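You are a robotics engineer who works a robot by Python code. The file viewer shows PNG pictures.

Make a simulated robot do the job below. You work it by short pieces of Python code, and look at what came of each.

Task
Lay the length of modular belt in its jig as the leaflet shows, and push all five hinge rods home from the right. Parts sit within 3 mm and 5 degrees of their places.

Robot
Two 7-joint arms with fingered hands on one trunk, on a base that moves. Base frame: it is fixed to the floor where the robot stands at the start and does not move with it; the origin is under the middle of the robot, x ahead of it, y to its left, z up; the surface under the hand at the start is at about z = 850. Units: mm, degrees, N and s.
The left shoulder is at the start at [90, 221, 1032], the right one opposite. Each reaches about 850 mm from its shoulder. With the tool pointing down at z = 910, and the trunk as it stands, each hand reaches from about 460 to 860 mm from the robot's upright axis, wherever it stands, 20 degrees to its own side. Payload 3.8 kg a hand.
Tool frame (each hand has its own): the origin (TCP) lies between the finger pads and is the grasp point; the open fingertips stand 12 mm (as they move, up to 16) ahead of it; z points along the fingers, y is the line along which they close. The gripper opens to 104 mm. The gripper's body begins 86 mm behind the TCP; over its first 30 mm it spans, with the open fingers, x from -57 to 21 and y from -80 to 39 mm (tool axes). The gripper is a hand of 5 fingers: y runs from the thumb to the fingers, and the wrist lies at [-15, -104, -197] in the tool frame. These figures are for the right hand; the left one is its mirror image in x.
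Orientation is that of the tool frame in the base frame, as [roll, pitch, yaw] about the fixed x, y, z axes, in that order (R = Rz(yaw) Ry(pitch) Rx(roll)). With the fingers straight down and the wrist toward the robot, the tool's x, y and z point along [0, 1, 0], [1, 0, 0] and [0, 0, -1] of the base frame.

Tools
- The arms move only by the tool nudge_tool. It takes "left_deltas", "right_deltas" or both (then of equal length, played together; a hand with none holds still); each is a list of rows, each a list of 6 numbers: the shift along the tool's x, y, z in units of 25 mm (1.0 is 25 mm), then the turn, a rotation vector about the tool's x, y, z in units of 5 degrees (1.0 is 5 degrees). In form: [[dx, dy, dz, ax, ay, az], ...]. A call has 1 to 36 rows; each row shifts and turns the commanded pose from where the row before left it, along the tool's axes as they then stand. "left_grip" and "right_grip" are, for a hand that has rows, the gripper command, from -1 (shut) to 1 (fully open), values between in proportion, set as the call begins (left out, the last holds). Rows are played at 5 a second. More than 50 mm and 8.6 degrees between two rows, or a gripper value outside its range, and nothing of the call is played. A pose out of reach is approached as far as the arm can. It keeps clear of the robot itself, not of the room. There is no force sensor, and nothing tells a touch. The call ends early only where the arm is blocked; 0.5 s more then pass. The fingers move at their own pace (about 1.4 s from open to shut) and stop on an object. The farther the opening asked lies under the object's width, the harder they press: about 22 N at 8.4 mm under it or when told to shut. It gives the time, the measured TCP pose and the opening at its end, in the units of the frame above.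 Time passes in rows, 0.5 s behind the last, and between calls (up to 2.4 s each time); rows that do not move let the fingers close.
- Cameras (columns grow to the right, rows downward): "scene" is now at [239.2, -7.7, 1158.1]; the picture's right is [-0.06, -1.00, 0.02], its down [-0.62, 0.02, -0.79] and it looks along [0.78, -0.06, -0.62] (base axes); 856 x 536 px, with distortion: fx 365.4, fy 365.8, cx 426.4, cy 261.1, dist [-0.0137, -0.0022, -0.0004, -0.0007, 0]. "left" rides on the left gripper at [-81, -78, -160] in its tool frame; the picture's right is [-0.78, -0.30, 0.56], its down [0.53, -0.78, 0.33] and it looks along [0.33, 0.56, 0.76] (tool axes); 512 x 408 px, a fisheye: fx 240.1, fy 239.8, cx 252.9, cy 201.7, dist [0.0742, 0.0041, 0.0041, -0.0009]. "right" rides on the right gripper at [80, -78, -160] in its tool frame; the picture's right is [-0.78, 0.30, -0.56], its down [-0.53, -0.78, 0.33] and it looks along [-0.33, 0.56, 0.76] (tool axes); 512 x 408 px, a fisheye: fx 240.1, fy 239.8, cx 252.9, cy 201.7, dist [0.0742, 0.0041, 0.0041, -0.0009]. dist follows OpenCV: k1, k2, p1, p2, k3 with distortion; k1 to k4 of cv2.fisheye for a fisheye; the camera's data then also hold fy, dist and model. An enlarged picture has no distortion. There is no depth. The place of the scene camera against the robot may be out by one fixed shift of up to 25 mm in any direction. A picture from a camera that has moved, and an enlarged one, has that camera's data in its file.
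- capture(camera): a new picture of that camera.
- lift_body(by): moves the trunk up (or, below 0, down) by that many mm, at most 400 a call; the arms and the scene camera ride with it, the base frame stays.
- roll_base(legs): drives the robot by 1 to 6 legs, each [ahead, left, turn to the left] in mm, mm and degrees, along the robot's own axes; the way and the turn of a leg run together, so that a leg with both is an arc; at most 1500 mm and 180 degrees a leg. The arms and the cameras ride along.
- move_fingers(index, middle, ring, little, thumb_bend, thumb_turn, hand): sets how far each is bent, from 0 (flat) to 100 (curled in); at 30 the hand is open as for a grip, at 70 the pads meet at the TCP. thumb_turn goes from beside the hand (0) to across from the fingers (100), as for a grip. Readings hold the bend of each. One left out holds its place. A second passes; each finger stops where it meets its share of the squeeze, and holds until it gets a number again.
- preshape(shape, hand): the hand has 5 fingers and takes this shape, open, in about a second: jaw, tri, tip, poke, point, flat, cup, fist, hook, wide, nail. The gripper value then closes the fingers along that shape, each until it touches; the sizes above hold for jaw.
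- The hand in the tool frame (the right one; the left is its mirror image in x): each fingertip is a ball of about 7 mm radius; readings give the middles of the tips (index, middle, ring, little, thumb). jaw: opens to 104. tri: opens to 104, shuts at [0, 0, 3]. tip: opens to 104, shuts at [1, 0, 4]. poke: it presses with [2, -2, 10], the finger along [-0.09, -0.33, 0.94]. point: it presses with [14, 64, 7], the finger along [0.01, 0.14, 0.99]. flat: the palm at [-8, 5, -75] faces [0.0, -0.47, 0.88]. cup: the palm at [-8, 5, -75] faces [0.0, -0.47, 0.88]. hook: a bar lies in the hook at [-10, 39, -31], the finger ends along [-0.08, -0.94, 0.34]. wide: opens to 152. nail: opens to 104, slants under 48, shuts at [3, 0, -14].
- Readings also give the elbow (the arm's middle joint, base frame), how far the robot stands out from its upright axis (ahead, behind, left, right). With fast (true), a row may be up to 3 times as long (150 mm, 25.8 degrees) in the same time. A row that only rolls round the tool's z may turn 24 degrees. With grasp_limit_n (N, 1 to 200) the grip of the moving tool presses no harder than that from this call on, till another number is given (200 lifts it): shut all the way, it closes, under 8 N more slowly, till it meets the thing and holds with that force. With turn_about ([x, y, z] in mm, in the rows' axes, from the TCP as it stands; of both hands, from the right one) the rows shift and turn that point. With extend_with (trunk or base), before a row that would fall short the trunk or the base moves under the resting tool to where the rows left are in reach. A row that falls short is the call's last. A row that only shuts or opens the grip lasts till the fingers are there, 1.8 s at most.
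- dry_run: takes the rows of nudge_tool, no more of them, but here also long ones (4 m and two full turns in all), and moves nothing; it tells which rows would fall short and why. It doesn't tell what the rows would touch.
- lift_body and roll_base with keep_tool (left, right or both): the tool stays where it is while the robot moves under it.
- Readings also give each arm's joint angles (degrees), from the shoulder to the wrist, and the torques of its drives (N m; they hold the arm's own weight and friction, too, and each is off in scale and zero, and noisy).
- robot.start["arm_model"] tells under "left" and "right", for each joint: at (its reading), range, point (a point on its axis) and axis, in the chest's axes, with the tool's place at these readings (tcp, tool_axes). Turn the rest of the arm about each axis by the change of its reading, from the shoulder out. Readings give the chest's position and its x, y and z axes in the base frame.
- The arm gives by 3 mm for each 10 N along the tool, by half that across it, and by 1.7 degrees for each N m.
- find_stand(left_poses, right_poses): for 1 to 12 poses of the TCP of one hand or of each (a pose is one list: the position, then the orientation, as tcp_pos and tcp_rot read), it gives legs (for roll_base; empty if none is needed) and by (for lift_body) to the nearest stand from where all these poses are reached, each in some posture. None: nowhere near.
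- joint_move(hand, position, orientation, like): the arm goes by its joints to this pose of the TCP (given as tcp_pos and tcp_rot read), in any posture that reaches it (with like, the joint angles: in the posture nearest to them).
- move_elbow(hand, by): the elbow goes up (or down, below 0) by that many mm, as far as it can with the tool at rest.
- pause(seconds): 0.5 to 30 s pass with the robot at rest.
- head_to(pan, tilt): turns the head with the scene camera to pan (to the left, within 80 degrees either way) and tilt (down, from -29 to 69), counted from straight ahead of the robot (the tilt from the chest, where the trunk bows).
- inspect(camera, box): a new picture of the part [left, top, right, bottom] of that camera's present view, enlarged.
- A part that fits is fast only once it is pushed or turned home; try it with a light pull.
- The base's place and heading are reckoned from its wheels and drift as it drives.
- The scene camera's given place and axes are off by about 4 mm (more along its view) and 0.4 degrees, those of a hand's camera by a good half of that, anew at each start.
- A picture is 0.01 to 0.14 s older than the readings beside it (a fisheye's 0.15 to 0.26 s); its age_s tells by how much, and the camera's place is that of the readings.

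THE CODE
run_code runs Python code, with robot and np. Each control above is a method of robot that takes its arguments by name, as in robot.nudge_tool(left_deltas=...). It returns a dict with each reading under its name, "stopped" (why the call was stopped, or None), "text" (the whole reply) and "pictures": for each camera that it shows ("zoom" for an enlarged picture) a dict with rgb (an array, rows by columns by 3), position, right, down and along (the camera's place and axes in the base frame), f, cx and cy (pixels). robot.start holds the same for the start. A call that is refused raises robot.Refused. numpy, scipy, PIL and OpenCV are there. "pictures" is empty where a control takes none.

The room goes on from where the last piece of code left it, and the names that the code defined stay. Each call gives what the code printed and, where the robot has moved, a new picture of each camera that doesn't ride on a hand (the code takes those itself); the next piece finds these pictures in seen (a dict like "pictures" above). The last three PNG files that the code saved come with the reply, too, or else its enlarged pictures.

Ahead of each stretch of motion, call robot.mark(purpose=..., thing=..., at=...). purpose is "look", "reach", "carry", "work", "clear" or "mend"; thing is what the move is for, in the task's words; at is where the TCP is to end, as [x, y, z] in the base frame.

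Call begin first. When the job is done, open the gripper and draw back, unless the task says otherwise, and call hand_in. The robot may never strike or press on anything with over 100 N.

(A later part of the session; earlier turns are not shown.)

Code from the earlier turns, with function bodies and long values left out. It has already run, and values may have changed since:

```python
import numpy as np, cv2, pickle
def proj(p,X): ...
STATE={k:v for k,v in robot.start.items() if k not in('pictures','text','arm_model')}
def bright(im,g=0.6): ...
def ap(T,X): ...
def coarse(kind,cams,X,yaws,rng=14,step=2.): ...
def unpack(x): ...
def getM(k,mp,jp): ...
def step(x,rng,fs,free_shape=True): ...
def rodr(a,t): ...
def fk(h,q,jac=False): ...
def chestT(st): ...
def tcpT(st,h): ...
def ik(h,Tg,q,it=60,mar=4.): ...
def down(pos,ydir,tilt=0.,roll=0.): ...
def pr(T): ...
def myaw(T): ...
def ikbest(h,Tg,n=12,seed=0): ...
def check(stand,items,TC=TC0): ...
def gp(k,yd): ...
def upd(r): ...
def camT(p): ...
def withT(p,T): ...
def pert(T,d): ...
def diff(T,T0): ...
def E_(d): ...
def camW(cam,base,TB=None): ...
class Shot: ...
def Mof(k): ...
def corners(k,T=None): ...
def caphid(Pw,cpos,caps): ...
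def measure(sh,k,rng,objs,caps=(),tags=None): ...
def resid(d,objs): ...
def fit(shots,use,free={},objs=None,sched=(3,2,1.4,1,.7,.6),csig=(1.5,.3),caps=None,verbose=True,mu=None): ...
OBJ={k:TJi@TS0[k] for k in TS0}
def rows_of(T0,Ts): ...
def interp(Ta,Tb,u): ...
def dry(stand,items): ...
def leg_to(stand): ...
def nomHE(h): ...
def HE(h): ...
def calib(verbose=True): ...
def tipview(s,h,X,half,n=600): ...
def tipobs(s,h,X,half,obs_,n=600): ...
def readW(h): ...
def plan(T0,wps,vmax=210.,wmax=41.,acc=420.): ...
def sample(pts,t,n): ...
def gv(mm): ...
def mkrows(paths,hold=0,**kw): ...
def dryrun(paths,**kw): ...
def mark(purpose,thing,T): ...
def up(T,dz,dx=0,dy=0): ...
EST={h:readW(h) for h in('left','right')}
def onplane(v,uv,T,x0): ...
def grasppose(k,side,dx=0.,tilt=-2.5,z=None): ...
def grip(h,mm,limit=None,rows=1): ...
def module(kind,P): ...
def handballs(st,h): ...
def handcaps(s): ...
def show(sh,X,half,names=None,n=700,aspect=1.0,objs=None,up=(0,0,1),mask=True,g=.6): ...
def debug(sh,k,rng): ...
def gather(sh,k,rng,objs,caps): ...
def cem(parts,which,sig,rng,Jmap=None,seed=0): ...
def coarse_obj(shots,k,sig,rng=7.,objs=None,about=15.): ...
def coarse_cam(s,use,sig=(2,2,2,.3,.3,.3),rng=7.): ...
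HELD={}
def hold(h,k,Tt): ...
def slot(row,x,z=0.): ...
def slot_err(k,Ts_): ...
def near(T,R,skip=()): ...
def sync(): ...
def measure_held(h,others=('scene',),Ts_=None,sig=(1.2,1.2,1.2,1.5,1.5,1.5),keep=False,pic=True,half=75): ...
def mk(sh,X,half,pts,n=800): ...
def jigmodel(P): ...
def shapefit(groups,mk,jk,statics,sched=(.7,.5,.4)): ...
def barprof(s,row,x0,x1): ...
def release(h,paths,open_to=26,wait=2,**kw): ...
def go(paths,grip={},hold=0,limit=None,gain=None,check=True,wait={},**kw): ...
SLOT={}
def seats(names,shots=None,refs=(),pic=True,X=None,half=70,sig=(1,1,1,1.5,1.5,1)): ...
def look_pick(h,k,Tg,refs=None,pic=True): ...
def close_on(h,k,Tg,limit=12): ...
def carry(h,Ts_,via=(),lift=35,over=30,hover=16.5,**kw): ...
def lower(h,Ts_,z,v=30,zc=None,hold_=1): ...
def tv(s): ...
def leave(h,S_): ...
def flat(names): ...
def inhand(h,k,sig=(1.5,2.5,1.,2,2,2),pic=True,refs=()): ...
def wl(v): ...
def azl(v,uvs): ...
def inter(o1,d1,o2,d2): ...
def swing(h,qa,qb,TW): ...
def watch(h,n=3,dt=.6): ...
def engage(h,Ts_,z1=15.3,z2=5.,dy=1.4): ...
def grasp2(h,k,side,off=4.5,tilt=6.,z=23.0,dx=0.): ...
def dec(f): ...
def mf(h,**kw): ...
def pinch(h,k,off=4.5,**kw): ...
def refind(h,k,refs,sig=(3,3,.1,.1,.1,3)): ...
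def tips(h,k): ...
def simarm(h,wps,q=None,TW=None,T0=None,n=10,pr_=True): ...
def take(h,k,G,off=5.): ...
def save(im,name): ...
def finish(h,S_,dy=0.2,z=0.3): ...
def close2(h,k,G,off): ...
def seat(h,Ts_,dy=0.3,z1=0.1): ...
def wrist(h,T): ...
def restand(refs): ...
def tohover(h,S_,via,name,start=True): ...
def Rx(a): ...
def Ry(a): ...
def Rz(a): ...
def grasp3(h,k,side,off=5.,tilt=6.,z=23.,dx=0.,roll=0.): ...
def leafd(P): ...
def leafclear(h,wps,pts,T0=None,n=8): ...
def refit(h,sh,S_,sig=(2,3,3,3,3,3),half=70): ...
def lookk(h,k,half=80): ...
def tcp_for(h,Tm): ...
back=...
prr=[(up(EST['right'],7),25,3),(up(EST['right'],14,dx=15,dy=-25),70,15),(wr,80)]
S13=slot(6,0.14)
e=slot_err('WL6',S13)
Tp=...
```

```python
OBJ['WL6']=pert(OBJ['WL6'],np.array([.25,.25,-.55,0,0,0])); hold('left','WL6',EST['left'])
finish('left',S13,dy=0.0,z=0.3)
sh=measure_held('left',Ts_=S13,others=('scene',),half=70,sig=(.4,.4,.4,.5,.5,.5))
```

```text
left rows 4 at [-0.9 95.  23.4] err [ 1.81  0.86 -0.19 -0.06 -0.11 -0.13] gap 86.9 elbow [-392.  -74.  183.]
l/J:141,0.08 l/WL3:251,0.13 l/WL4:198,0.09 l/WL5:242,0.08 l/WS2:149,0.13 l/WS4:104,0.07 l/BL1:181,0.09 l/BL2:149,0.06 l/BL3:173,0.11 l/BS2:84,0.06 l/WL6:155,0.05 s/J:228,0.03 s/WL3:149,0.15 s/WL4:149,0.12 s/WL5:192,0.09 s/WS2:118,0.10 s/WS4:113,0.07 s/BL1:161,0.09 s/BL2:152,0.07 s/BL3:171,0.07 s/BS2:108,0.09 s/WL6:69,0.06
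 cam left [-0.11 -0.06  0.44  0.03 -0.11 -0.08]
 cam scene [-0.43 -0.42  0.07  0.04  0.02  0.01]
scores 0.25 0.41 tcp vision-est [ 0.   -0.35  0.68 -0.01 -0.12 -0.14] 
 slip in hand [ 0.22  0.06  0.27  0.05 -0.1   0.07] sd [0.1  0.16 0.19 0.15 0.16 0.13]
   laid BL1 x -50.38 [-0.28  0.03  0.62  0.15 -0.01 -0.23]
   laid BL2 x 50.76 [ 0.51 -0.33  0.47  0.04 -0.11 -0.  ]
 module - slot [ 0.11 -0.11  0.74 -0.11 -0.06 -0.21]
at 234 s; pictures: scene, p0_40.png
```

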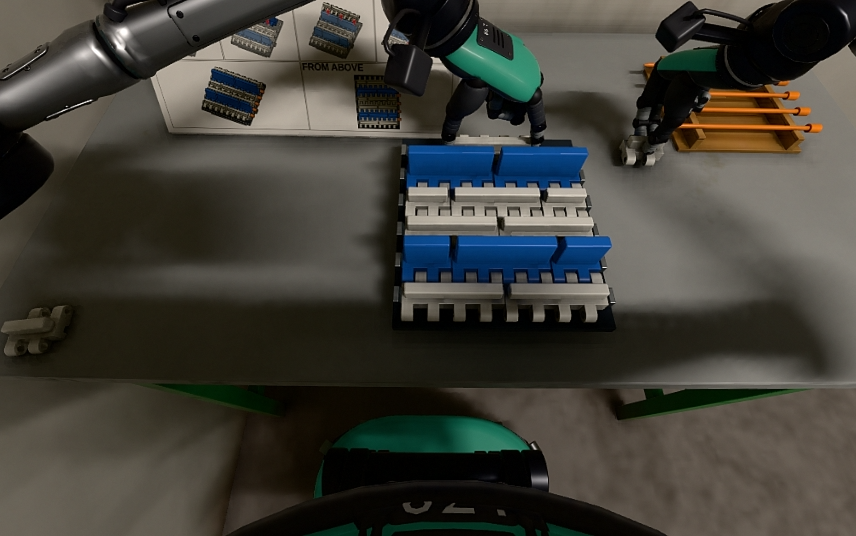

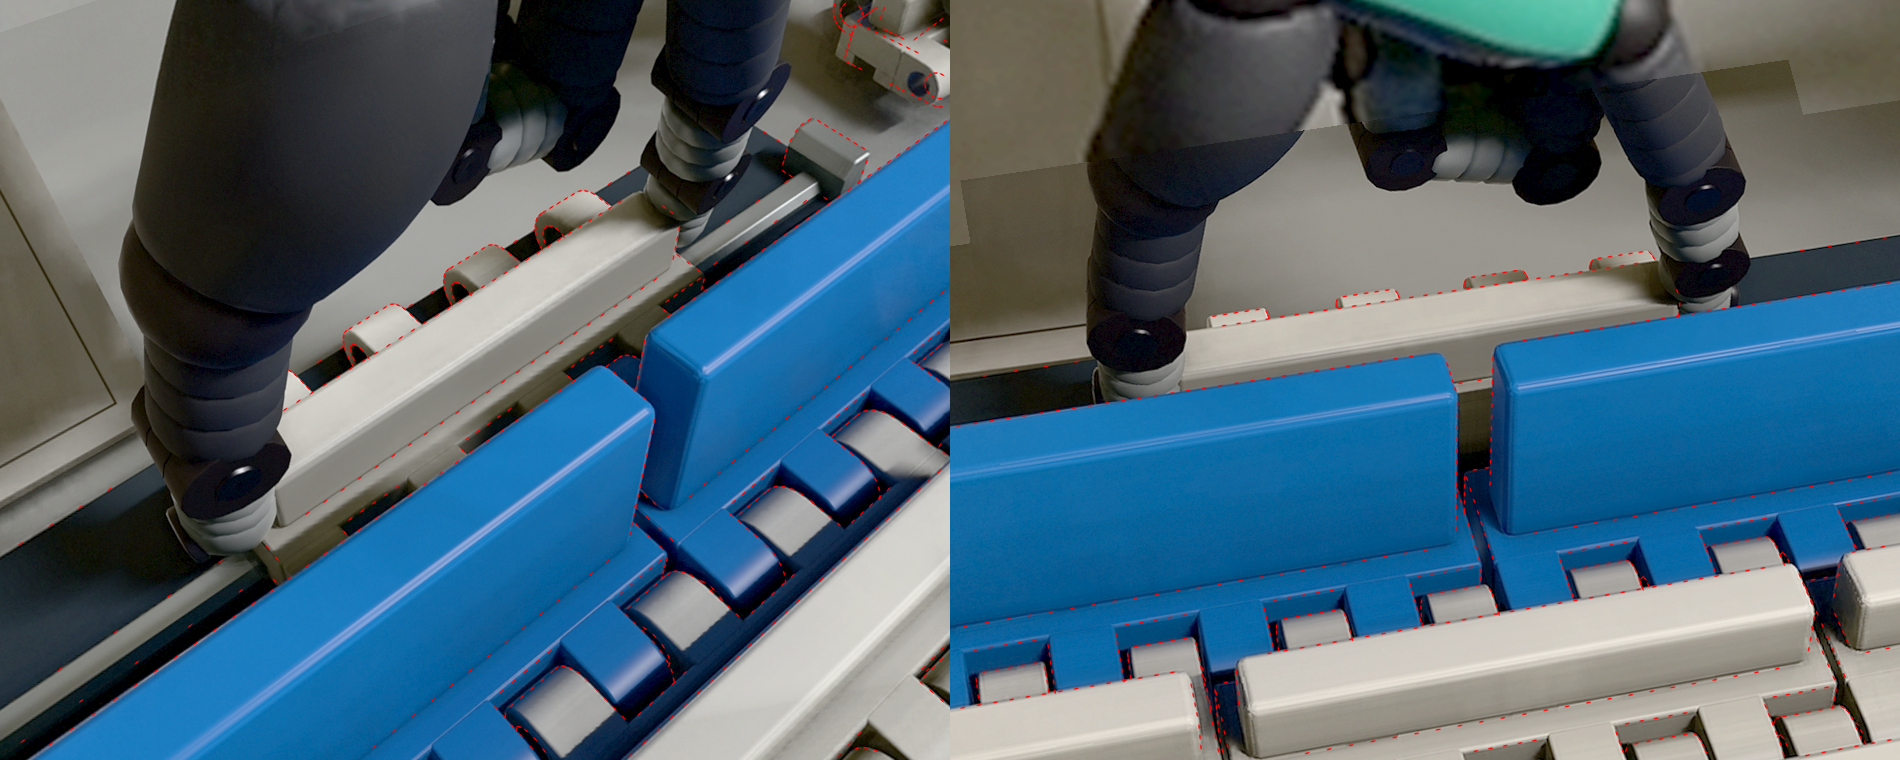

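```python
sync(); G0=HELD['right'][1].copy(); inhand('right','WS3',sig=(2,2,2,4,4,4)); print(diff(HELD['right'][1],G0)); tips('right','WS3'); print(pr(OBJ['WS3']))
```

```text
r/WS3:137,0.11
 cam right [ 0. -0. -0. -0. -0. -0.]
 score 0.18 moved [-0.08  1.42 -1.25  1.41 -0.68 -7.81] in hand [-0.76 -2.23 25.57] [71.0, 71.0, 95.0, 96.0, 70.0, 100.0]
[ 0.08  1.54  1.09 -1.39  0.15  7.84]
tips in module frame [[-7.3, 10.8, 22.1], [9.3, 11.3, 22.0], [0.5, -10.7, 23.4]]
[216.1, 135.7, -35.0, 1.2, -0.9, -4.5]
at 234 s; pictures: h0_41.png
```

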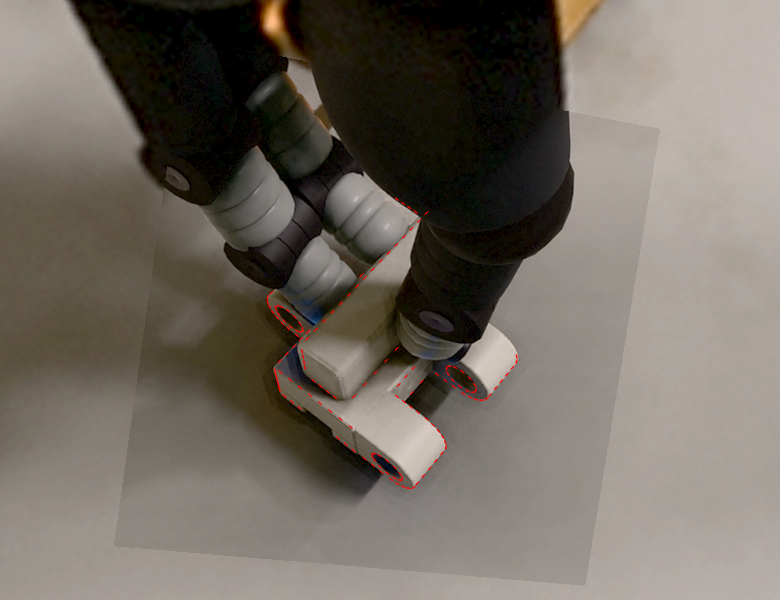

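```python
wl_=down([-215,125,78],4,0,3)
mark('clear','white long module of row 6',wl_)
grip('left',104,rows=2)
leave('left',S13)
S14=slot(6,75.35); Tp=tcp_for('right',S14); print(pr(Tp))
pl=[(up(EST['left'],38,dy=3),100,22),(up(EST['left'],52,dx=-70,dy=20),170,40),(wl_,170)]
prr=[(up(EST['right'],55,dx=-25,dy=-3),110,30),(up(Tp,38,dx=45,dy=20),120,20),(up(Tp,34,dy=7,dx=2),90,7),(up(Tp,24,dy=3,dx=1),70,3),(up(Tp,18.5,dy=2.8,dx=.5),35)]
mark('carry','white short module to row 6',Tp)
go({'left':pl,'right':prr},hold=2,wait={'right':4})
print(STATE['right_fingertips'])
sh=measure_held('right',Ts_=S14,others=('left',),half=55,sig=(1.2,1.2,1.5,2,2,3))
```

```text
t 235.6 gap 103.8 [30.0, 93.0, 95.0, 96.0, 30.0, 97.0] [[-0.2, 59.5, 2.0], [7.1, -4.1, -47.9], [25.7, -8.1, -54.8], [36.4, -8.3, -62.0], [-0.4, -59.7, 1.4]]
[74.5, 100.4, 25.1, -172.8, -0.9, -175.4]
left rows 17 at [-215.  125.   78.] err [ 0.13  1.55 -2.11 -0.   -0.   -0.17] gap 103.8 elbow [-502. -144.  209.]
right rows 17 at [ 75.  103.2  43.6] err [-1.27  1.25 -0.9   0.09 -0.07 -0.24] gap 8.0 elbow [ 355. -149.  144.]
[[6.0, 6.3, 2.3], [-10.6, 5.4, 2.3], [-24.7, -6.7, -54.1], [-35.7, -8.0, -61.1], [0.0, -15.8, 3.7]]
r/J:125,0.12 r/WL4:234,0.11 r/WL5:226,0.11 r/WL6:269,0.08 r/WS4:127,0.07 r/BL1:262,0.18 r/BL2:246,0.13 r/BS2:93,0.09 r/WS3:138,0.16 l/J:131,0.12 l/WL4:170,0.11 l/WL5:171,0.05 l/WL6:259,0.11 l/WS4:91,0.08 l/BL1:273,0.11 l/BL2:163,0.08 l/BS2:68,0.09 l/WS3:131,0.12
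 cam right [-0.36 -1.15  1.1   0.01 -0.05 -0.04]
 cam left [ 1.4   0.18 -0.41  0.06  0.07  0.1 ]
scores 0.21 0.28 tcp vision-est [-0.4  -0.92  1.68  0.08 -0.11 -0.11] 
 slip in hand [-0.17 -0.18  0.62  2.56 -0.56  0.8 ] sd [0.11 0.1  0.15 0.25 0.27 0.16]
   laid WL6 x 0.26 [ 0.12  0.04  0.56  0.16  0.07 -0.15]
   laid BL1 x -50.20 [-0.1   0.07  0.6  -0.13  0.11 -0.13]
   laid BL2 x 50.79 [ 0.54 -0.46  0.54 -0.22  0.05 -0.01]
 module - slot [-0.31  2.32 19.12 -2.38 -0.99 -0.91]
at 239 s; pictures: scene, p2_42.png
```

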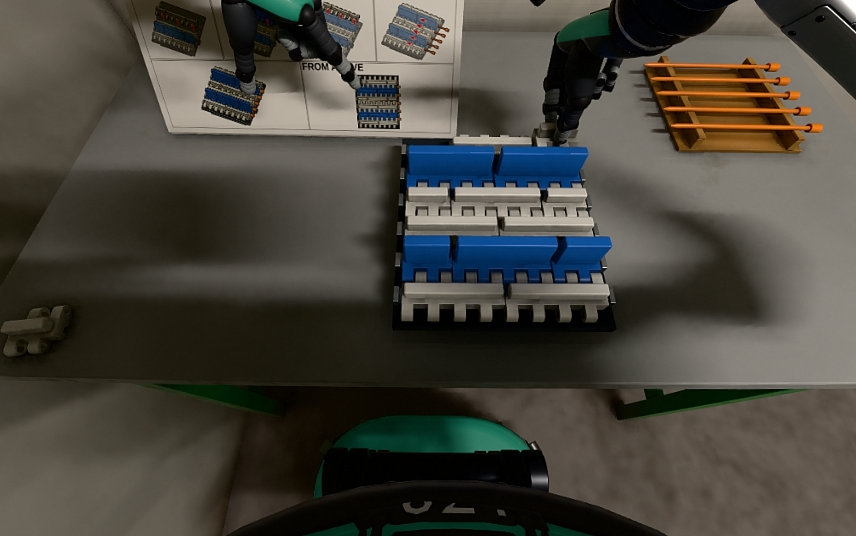

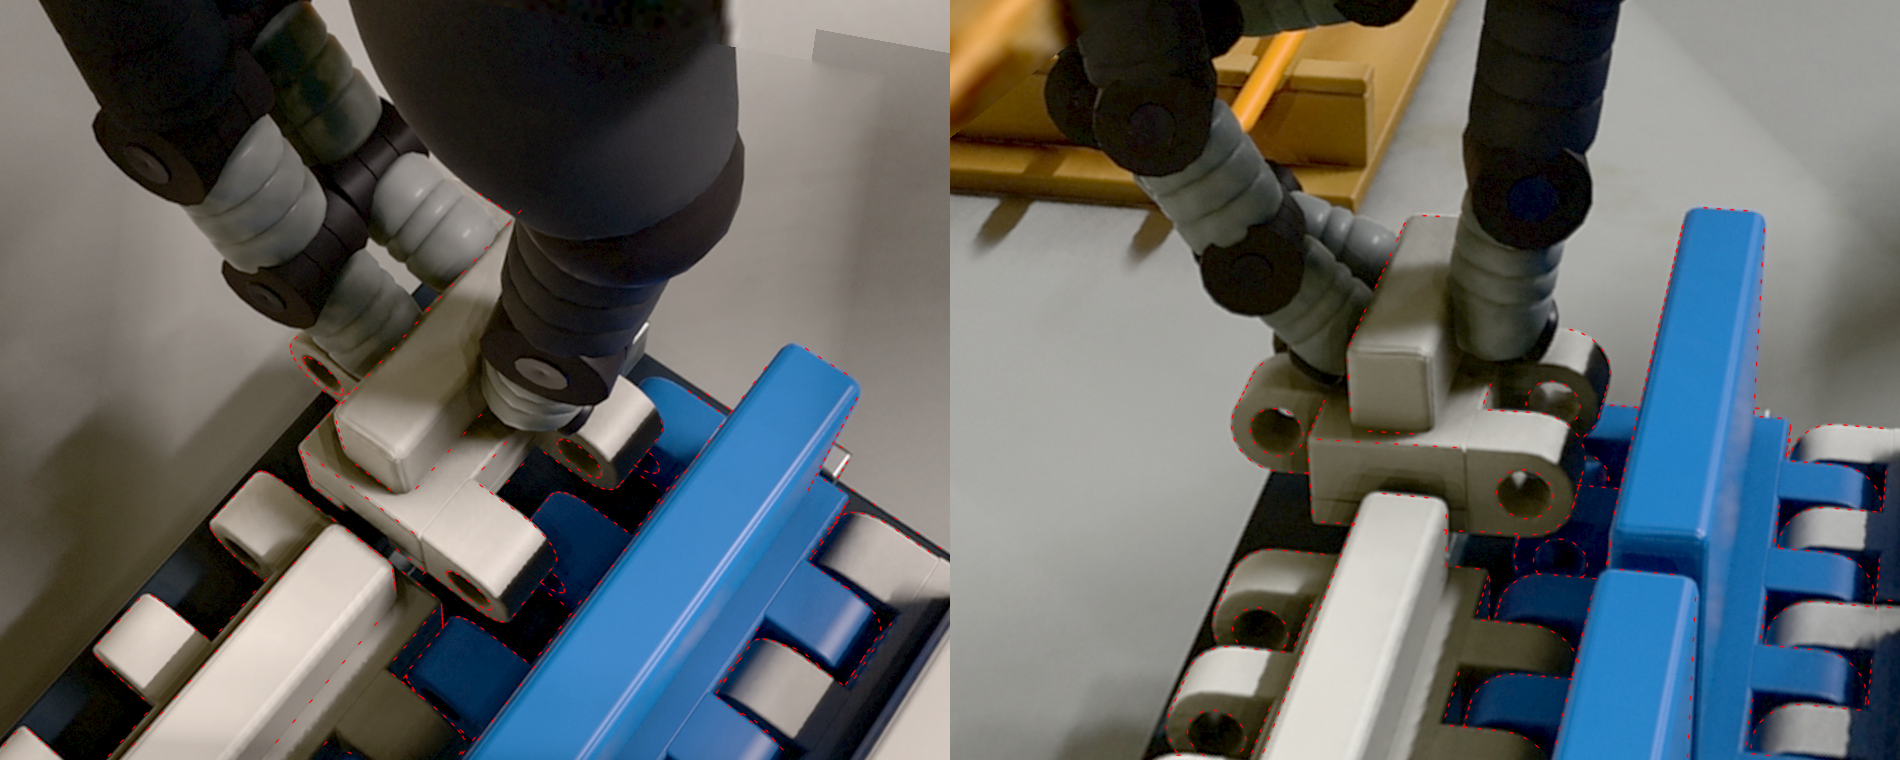

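```python
engage('right',S14,dy=1.3)
sh=measure_held('right',Ts_=S14,others=('left',),half=55)
```

```text
right rows 10 at [ 74.7 100.7  30.9] err [ 0.86  1.9  -0.93  0.01 -0.01  0.02] gap 8.0 elbow [ 366. -164.  137.]
r/J:130,0.13 r/WL4:253,0.11 r/WL5:242,0.10 r/WL6:244,0.10 r/WS2:114,0.11 r/WS4:132,0.09 r/BL1:247,0.14 r/BL2:217,0.11 r/BS2:89,0.08 r/WS3:99,0.11 l/J:132,0.12 l/WL4:169,0.12 l/WL5:169,0.04 l/WL6:259,0.12 l/WS2:136,0.08 l/WS4:91,0.08 l/BL1:269,0.11 l/BL2:156,0.08 l/BS2:67,0.06 l/WS3:93,0.11
 cam right [ 0.17 -0.46  0.16  0.06  0.02  0.05]
 cam left [ 1.34  0.33 -0.38  0.04  0.06  0.1 ]
scores 0.25 0.25 tcp vision-est [ 0.28 -0.02 -0.47  0.08  0.04  0.15] 
 slip in hand [ 0.38 -0.31 -1.1  -0.05  0.07  0.15] sd [0.12 0.1  0.15 0.26 0.32 0.17]
   laid WL6 x 0.33 [ 0.19  0.08  0.58  0.07  0.06 -0.15]
   laid BL1 x -50.18 [-0.08  0.1   0.62 -0.11  0.09 -0.15]
   laid BL2 x 50.80 [ 0.55 -0.54  0.61 -0.35  0.08 -0.  ]
 module - slot [-0.05  0.97  5.65  0.12  0.1  -0.01]
at 241 s; pictures: scene, p3_43.png
```

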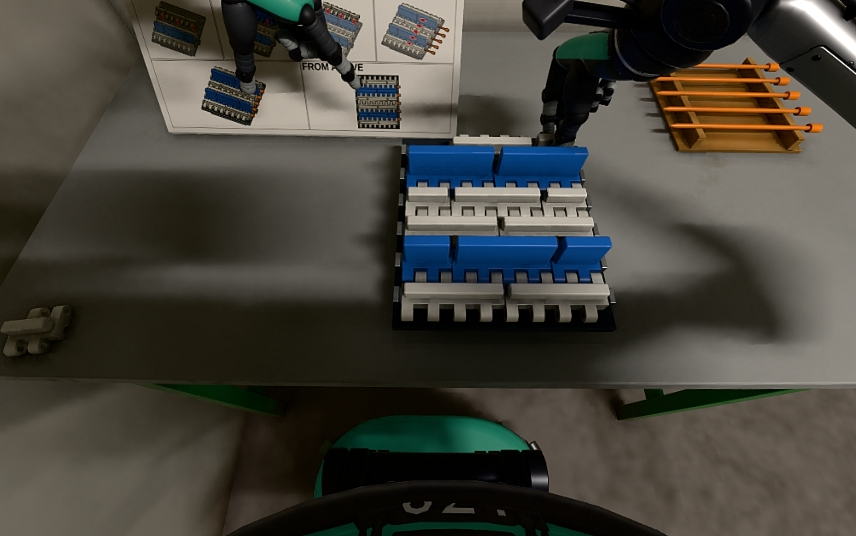

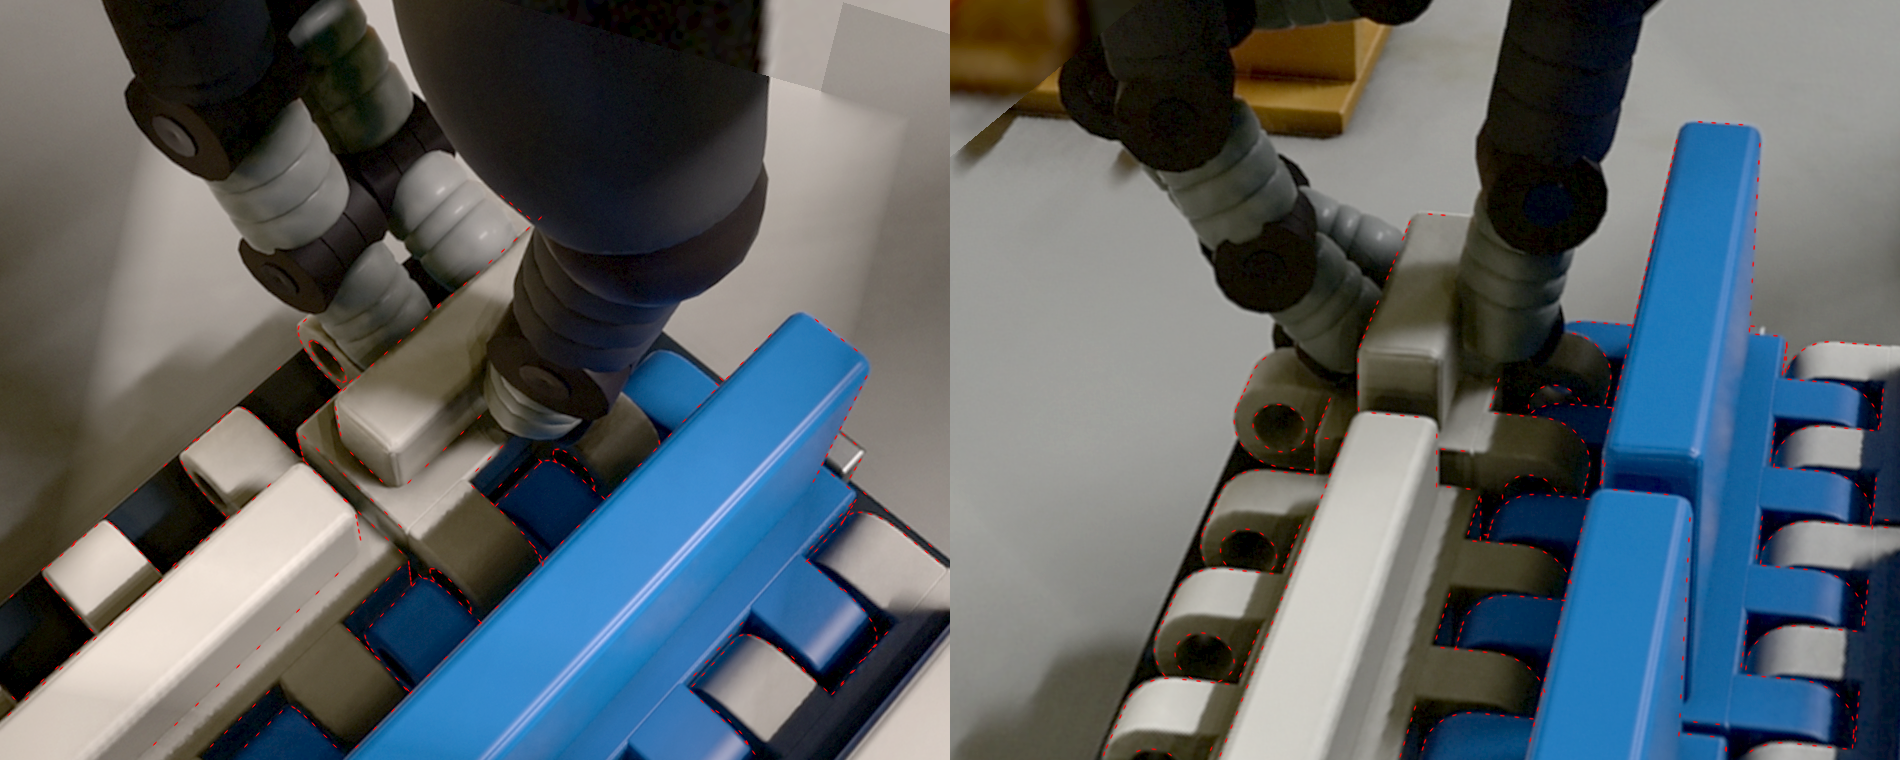

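```python
seat('right',S14,dy=0.1,z1=0.0)
sh=measure_held('right',Ts_=S14,others=('left',),half=55)
```

```text
right rows 7 at [75.  99.8 24.8] err [ 1.01  0.96 -1.3  -0.05  0.04 -0.13] gap 8.0 elbow [ 362. -166.  137.]
r/J:128,0.10 r/WL3:175,0.13 r/WL4:252,0.12 r/WL5:240,0.09 r/WL6:240,0.08 r/WS2:110,0.12 r/WS4:133,0.09 r/BL1:241,0.14 r/BL2:211,0.12 r/BS2:85,0.08 r/WS3:82,0.12 l/J:131,0.10 l/WL3:210,0.11 l/WL4:172,0.09 l/WL5:171,0.04 l/WL6:259,0.11 l/WS2:138,0.09 l/WS4:91,0.07 l/BL1:272,0.12 l/BL2:151,0.12 l/BS2:67,0.08 l/WS3:61,0.14
 cam right [ 0.67 -0.35  0.67  0.07  0.07 -0.01]
 cam left [ 1.28  0.09 -0.34  0.07  0.04  0.1 ]
scores 0.25 0.25 tcp vision-est [ 0.53 -0.15  0.43  0.09  0.08 -0.02] 
 slip in hand [0.16 0.01 0.02 0.3  0.21 0.69] sd [0.14 0.12 0.18 0.3  0.35 0.2 ]
   laid WL6 x 0.28 [ 0.14  0.12  0.57  0.14  0.06 -0.18]
   laid BL1 x -50.19 [-0.09  0.11  0.59 -0.11  0.11 -0.13]
   laid BL2 x 50.80 [ 0.55 -0.61  0.61 -0.4   0.07  0.02]
 module - slot [ 0.33 -0.02  0.41 -0.24  0.2  -0.72]
at 243 s; pictures: scene, p4_44.png
```

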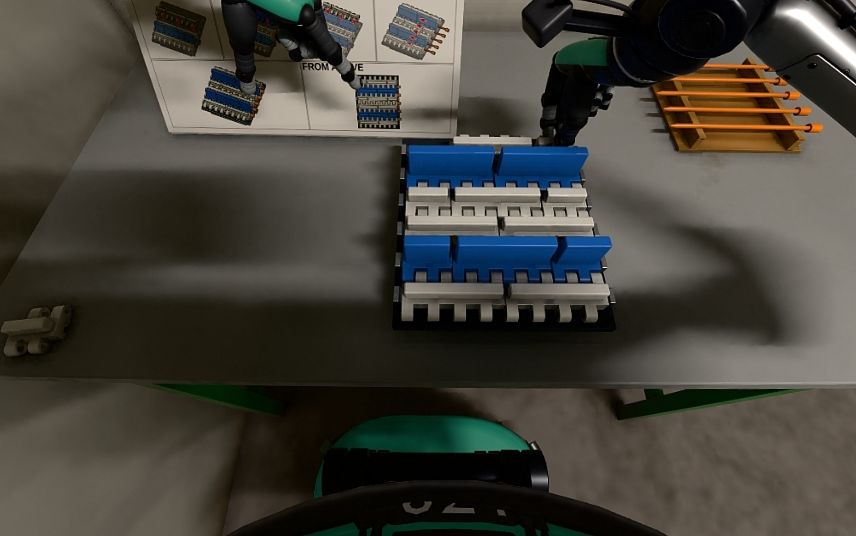

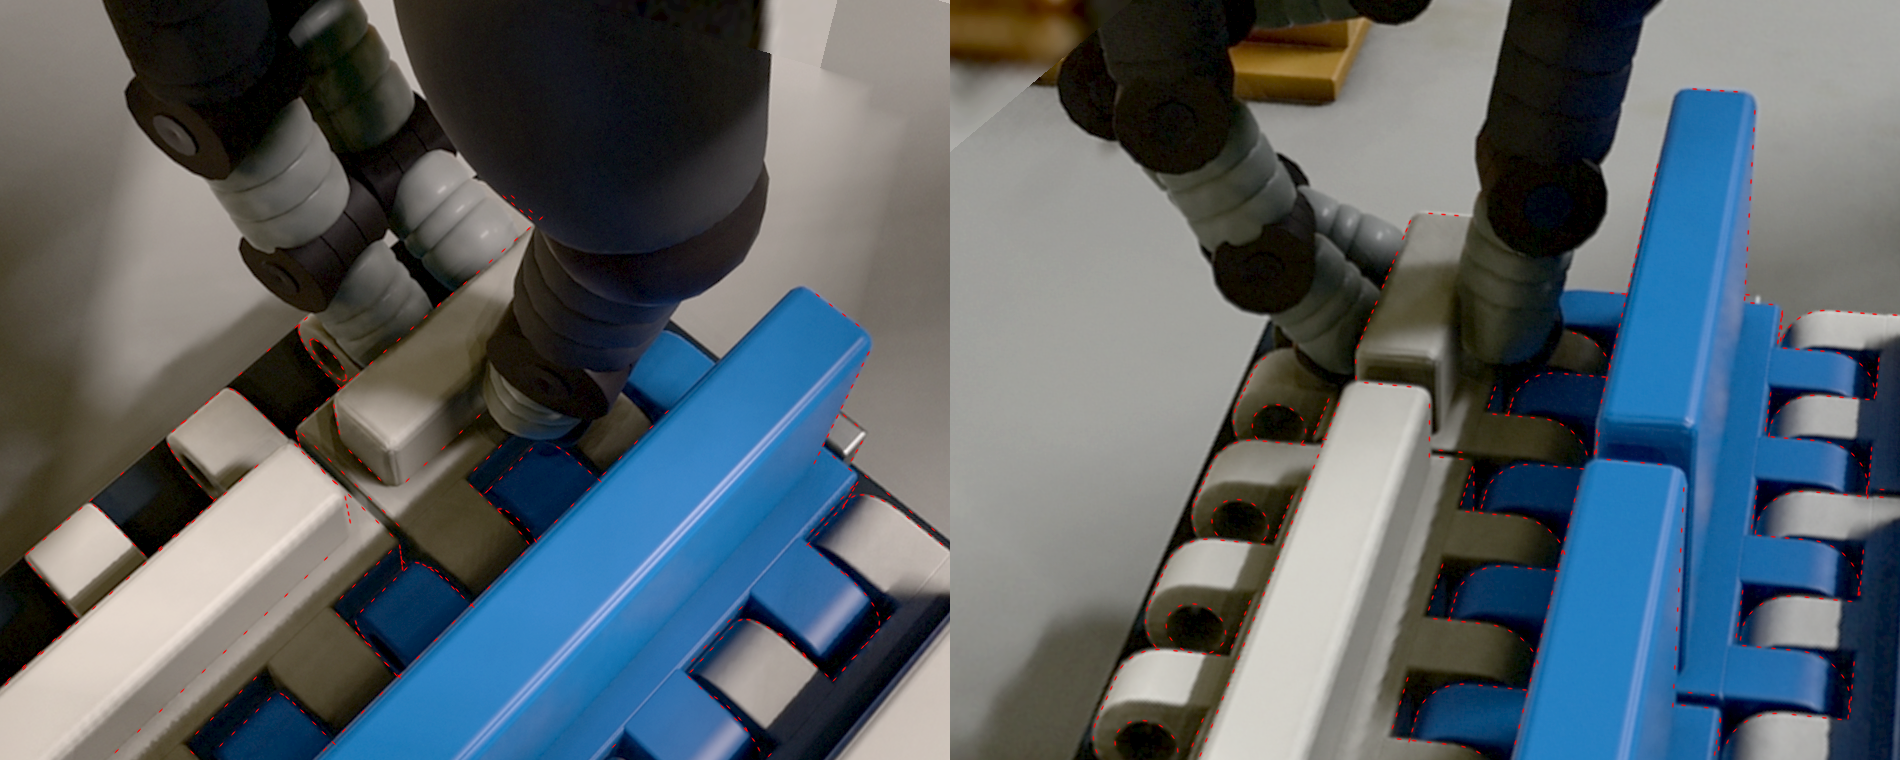

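```python
sl=Shot('left'); sr=Shot('right')
save(np.hstack([cv2.resize(bright(q.base['rgb'],.5),None,fx=1.9,fy=1.9,interpolation=cv2.INTER_CUBIC) for q in(sl,sr)]),'room.png')
import os; print(sorted(os.listdir('/workdir/runs/start0'))[:30] if os.path.exists('/workdir/runs/start0') else os.getcwd())
c0=robot.start['pictures']['scene']; save(cv2.resize(bright(c0['rgb'],.6),None,fx=1.6,fy=1.6,interpolation=cv2.INTER_CUBIC),'start.png')
```

```text
['.link', '.mark', '.new', '.shown', 'a.png', 'b.png', 'body_2.png', 'c.png', 'c1_hands.png', 'c1_scene.png', 'c2.png', 'c3.png', 'c3_hands.png', 'c4.png', 'c5.png', 'd.png', 'e.png', 'f.png', 'g0.png', 'g1_22.png', 'g1_35.png', 'g2.png', 'g3.png', 'g4_13.png', 'g6.png', 'g6_4.png', 'g6_5.png', 'h0.png', 'h0_41.png', 'h1_6.png']
at 243 s; pictures: room_45.png, start_46.png
```

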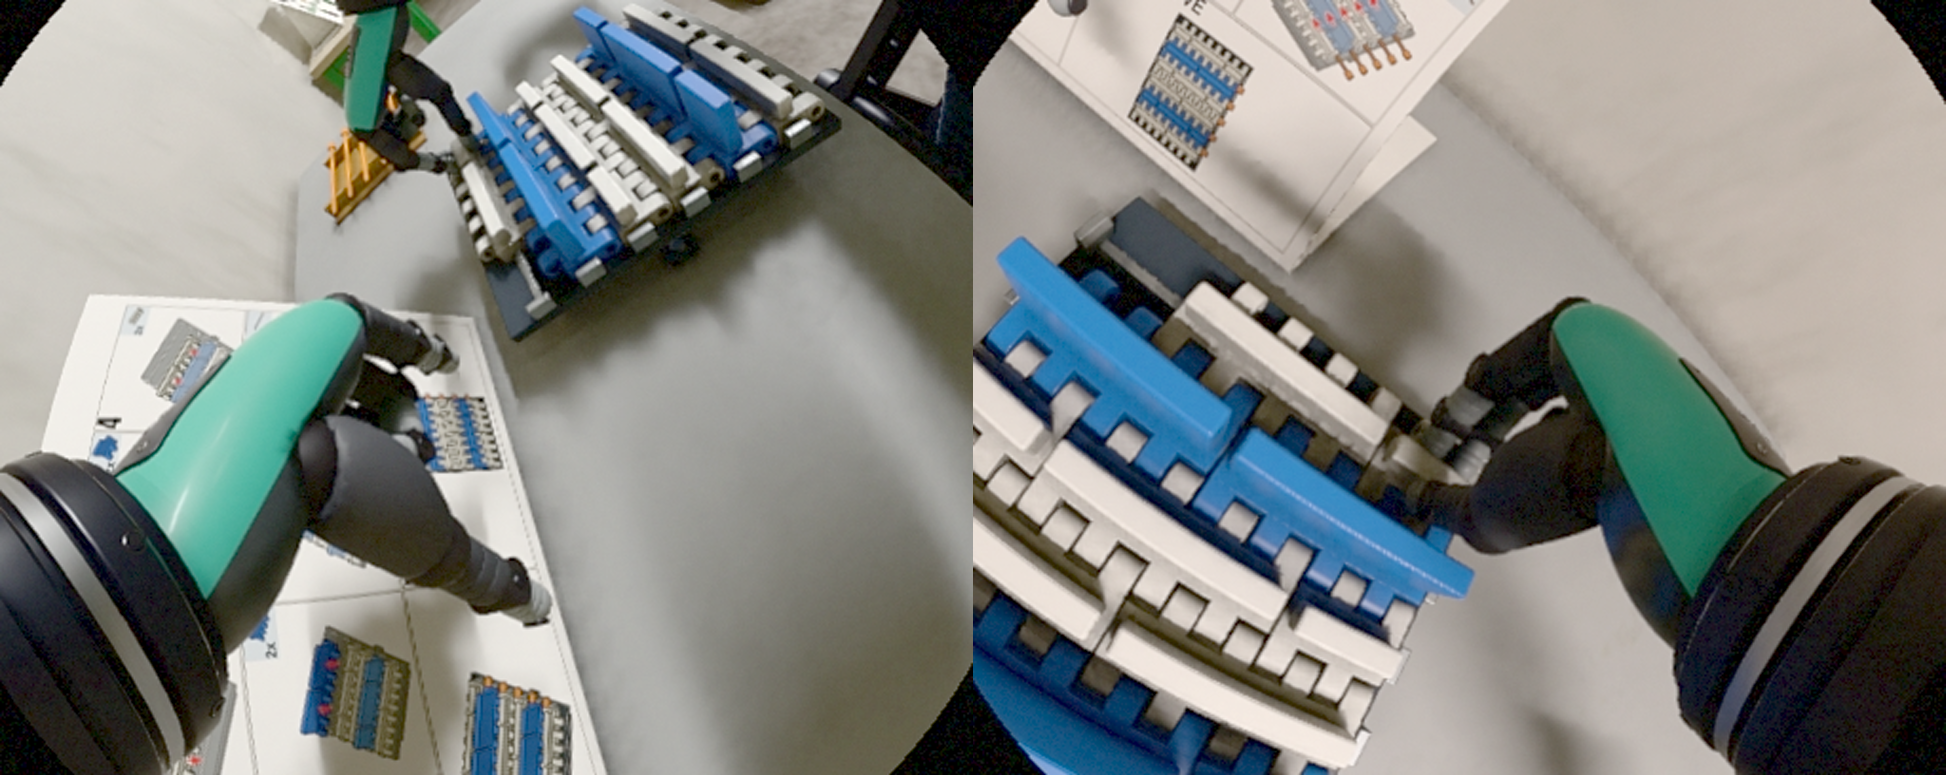

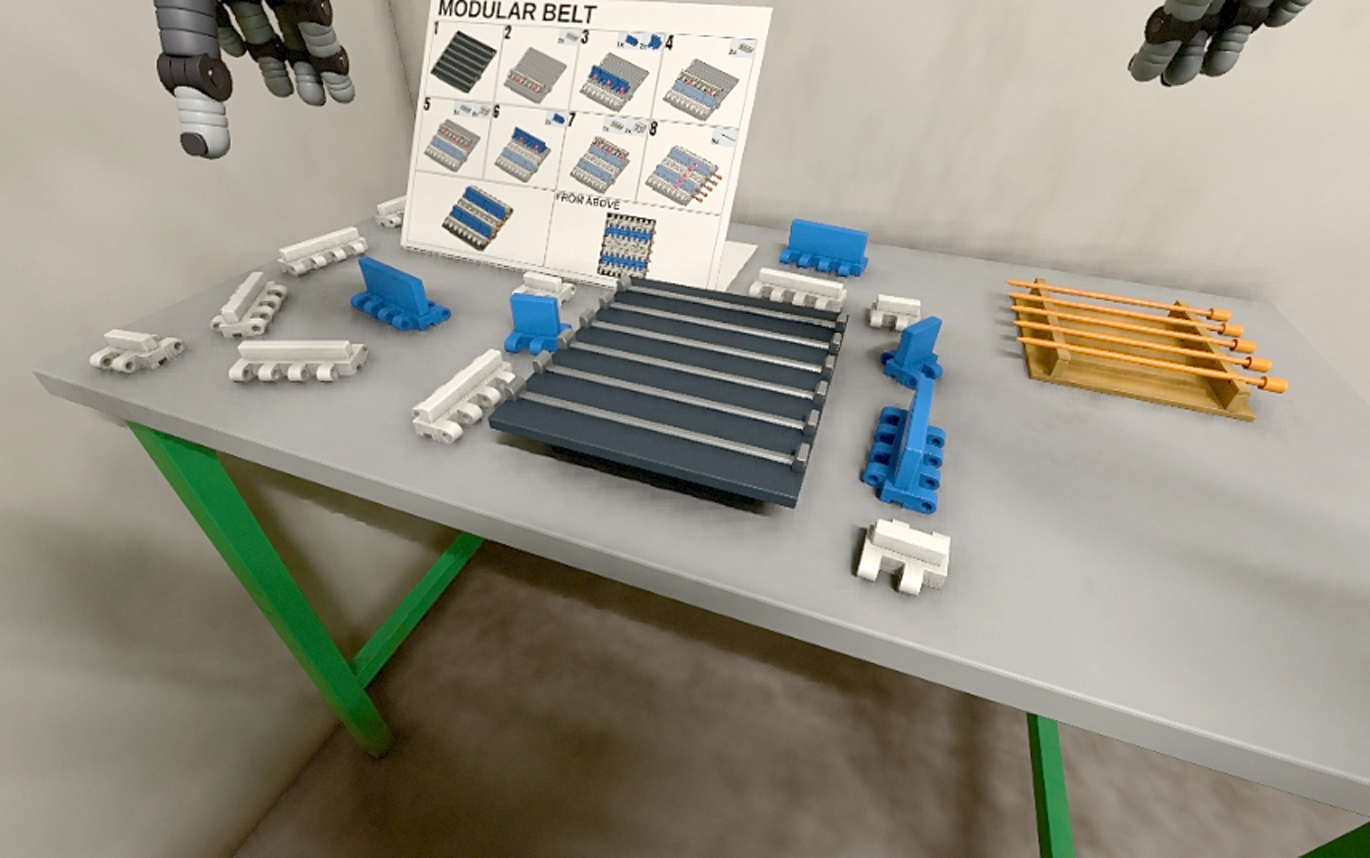

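```python
pre_r=down([167,250,45],90,6)
mark('clear','white short module of row 6',pre_r)
mf('right',index=66,middle=66,thumb_bend=62)
leave('right',S14)
prr=[(up(EST['right'],5,dy=2.),40,2),(up(EST['right'],30,dy=12.),100,18),(pre_r,160)]
go({'right':prr},hold=0)
sl=Shot('left'); sr=Shot('right'); ssn=Shot('scene')
mark('look','room to the right, before driving',pre_r)
r=upd(robot.head_to(pan=-58,tilt=32))
sp=Shot('scene'); c=withT(sp.base,sp.T); im=cv2.resize(bright(c['rgb'],.7),None,fx=2,fy=2,interpolation=cv2.INTER_CUBIC)
for x_,col in((578,(255,255,0)),(700,(255,0,0)),(800,(0,255,0)),(900,(0,200,255))):
    for z_ in(-45,-895):
        for p in proj(c,[[x_,y_,z_] for y_ in np.arange(-800,450,50)]): cv2.circle(im,tuple(np.round(p*2).astype(int)),3 if z_==-45 else 2,col,-1)
save(im,'rightroom.png')
```

```text
t 243.9 gap 21.2 [70.0, 67.0, 95.0, 96.0, 60.0, 100.0] [[7.8, 10.4, 3.4], [-10.7, 11.4, 4.2], [0.8, -26.0, 4.5]]
right rows 9 at [167. 250.  45.] err [-0.05  2.15 -1.21 -0.4  -0.1   0.23] gap 34.7 elbow [ 324. -112.  160.]
at 248 s; pictures: scene, rightroom_47.png
```

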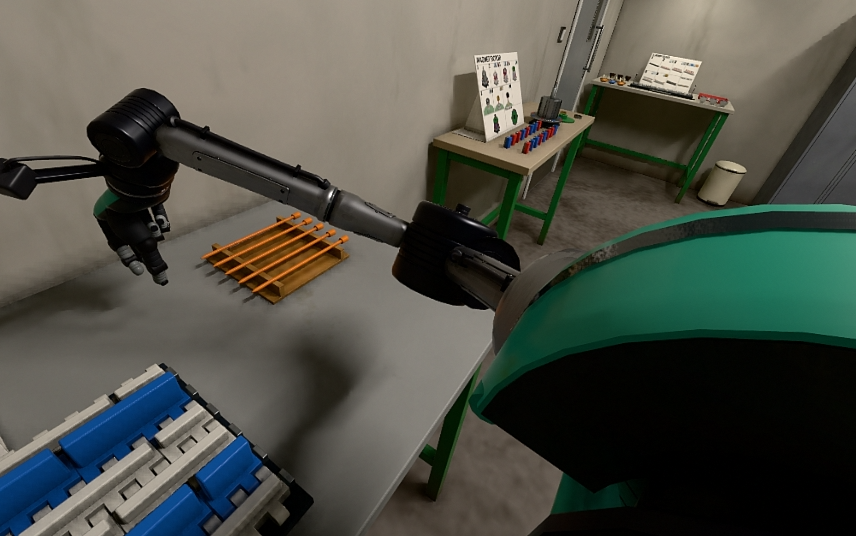

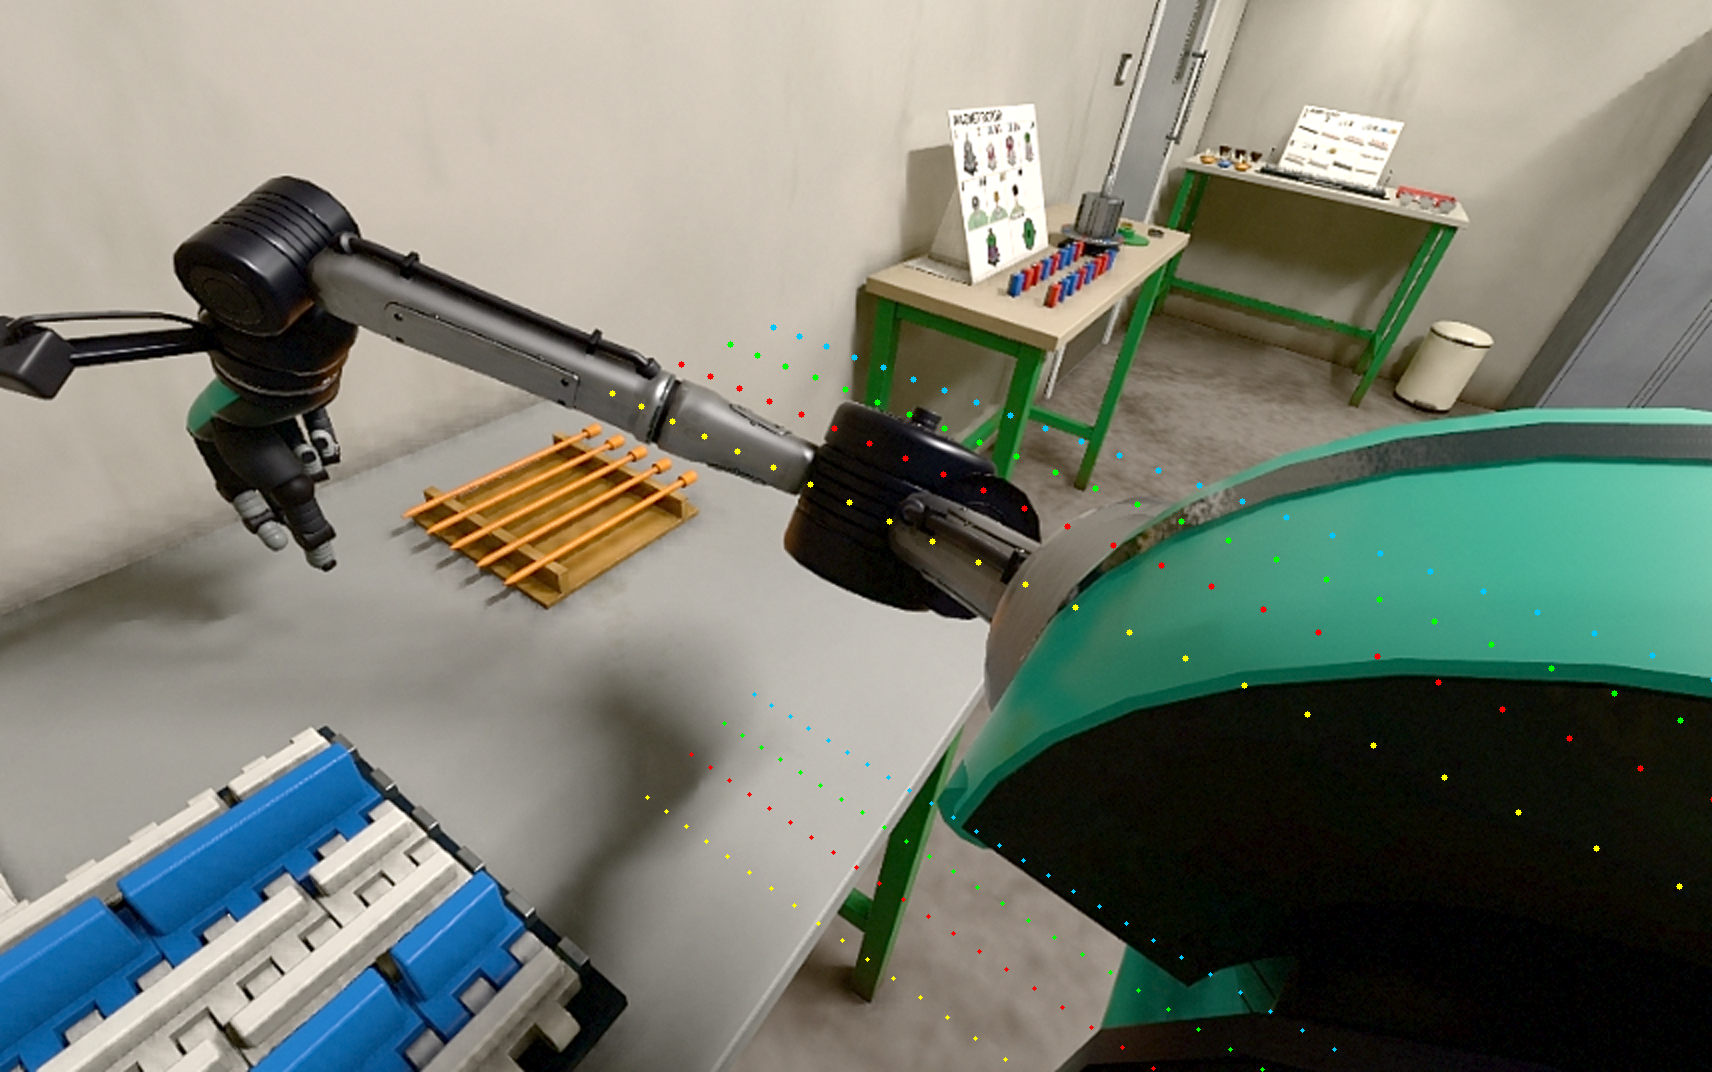

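```python
print(STATE['right_fingertips'],STATE['right_bend'])
for k in('BL2','WS3','WL6','WS4','J'): sp.cover(corners(k),tile=(214,134)); sl.cover(corners(k),tile=(135,135))
ref=['J','WL6','WS4','WL4','BS2','WL2','WL5']
coarse_cam(sp,ref,sig=(4,4,4,.4,.4,.4)); fit([sp],ref,sched=(1,.7,.5)); coarse_cam(sl,ref+['BL1']); fit([sl],ref+['BL1'],sched=(1,.7,.5))
fit([sp,sl],ref+['BL1','BL2','WS3'],free={'BL2':[1,1,1,1,1,1],'WS3':[1,1,1,1,1,1]},sched=(1,.7,.5,.4))
for k in('BL2','WS3'): print(k,slot_err(k,SLOT[k]))
sp.cover(np.array([[x_,y_,z_] for x_ in(255,480) for y_ in(150,325) for z_ in(-45,-10)]),tile=(143,90))
save(bright(sp.view([365,238,-22],95,1100)['rgb'],.7),'rods1.png')
```

```text
[[6.3, 12.5, 3.7], [-10.7, 11.4, 4.2], [-24.7, -6.7, -54.1], [-35.7, -8.0, -61.1], [0.1, -36.9, 2.0]] [66.0, 67.0, 95.0, 96.0, 55.0, 100.0]
s/J:94,0.15 s/WL6:83,0.16 s/WS4:111,0.34 s/WL4:167,0.16 s/BS2:121,0.14 s/WL2:147,0.09 s/WL5:163,0.11
 cam scene [-0.08 -0.88  0.32  0.05  0.22 -0.03]
l/J:137,0.09 l/WL6:257,0.14 l/WS4:86,0.35 l/WL4:173,0.09 l/BS2:68,0.09 l/WL2:175,0.29 l/WL5:177,0.34 l/BL1:265,0.11
 cam left [ 1.23  0.28 -0.56  0.04 -0.02  0.1 ]
s/J:96,0.14 s/WL6:84,0.09 s/WS4:101,0.35 s/WL4:166,0.15 s/BS2:121,0.12 s/WL2:147,0.09 s/WL5:155,0.20 s/BL1:85,0.11 s/BL2:113,0.21 s/WS3:60,0.08 l/J:137,0.09 l/WL6:257,0.14 l/WS4:87,0.35 l/WL4:173,0.09 l/BS2:68,0.11 l/WL2:175,0.31 l/WL5:180,0.33 l/BL1:267,0.12 l/BL2:162,0.11 l/WS3:116,0.12
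 cam scene [-0.83 -1.05 -0.14  0.09  0.09 -0.02]
 cam left [ 1.23  0.28 -0.54  0.03 -0.02  0.11]
BL2 [ 0.02 -0.05  0.22 -0.15  0.05 -0.26]
WS3 [ 0.1  -0.09  0.75  0.07 -0.08 -0.77]
at 248 s; pictures: rods1_48.png
```

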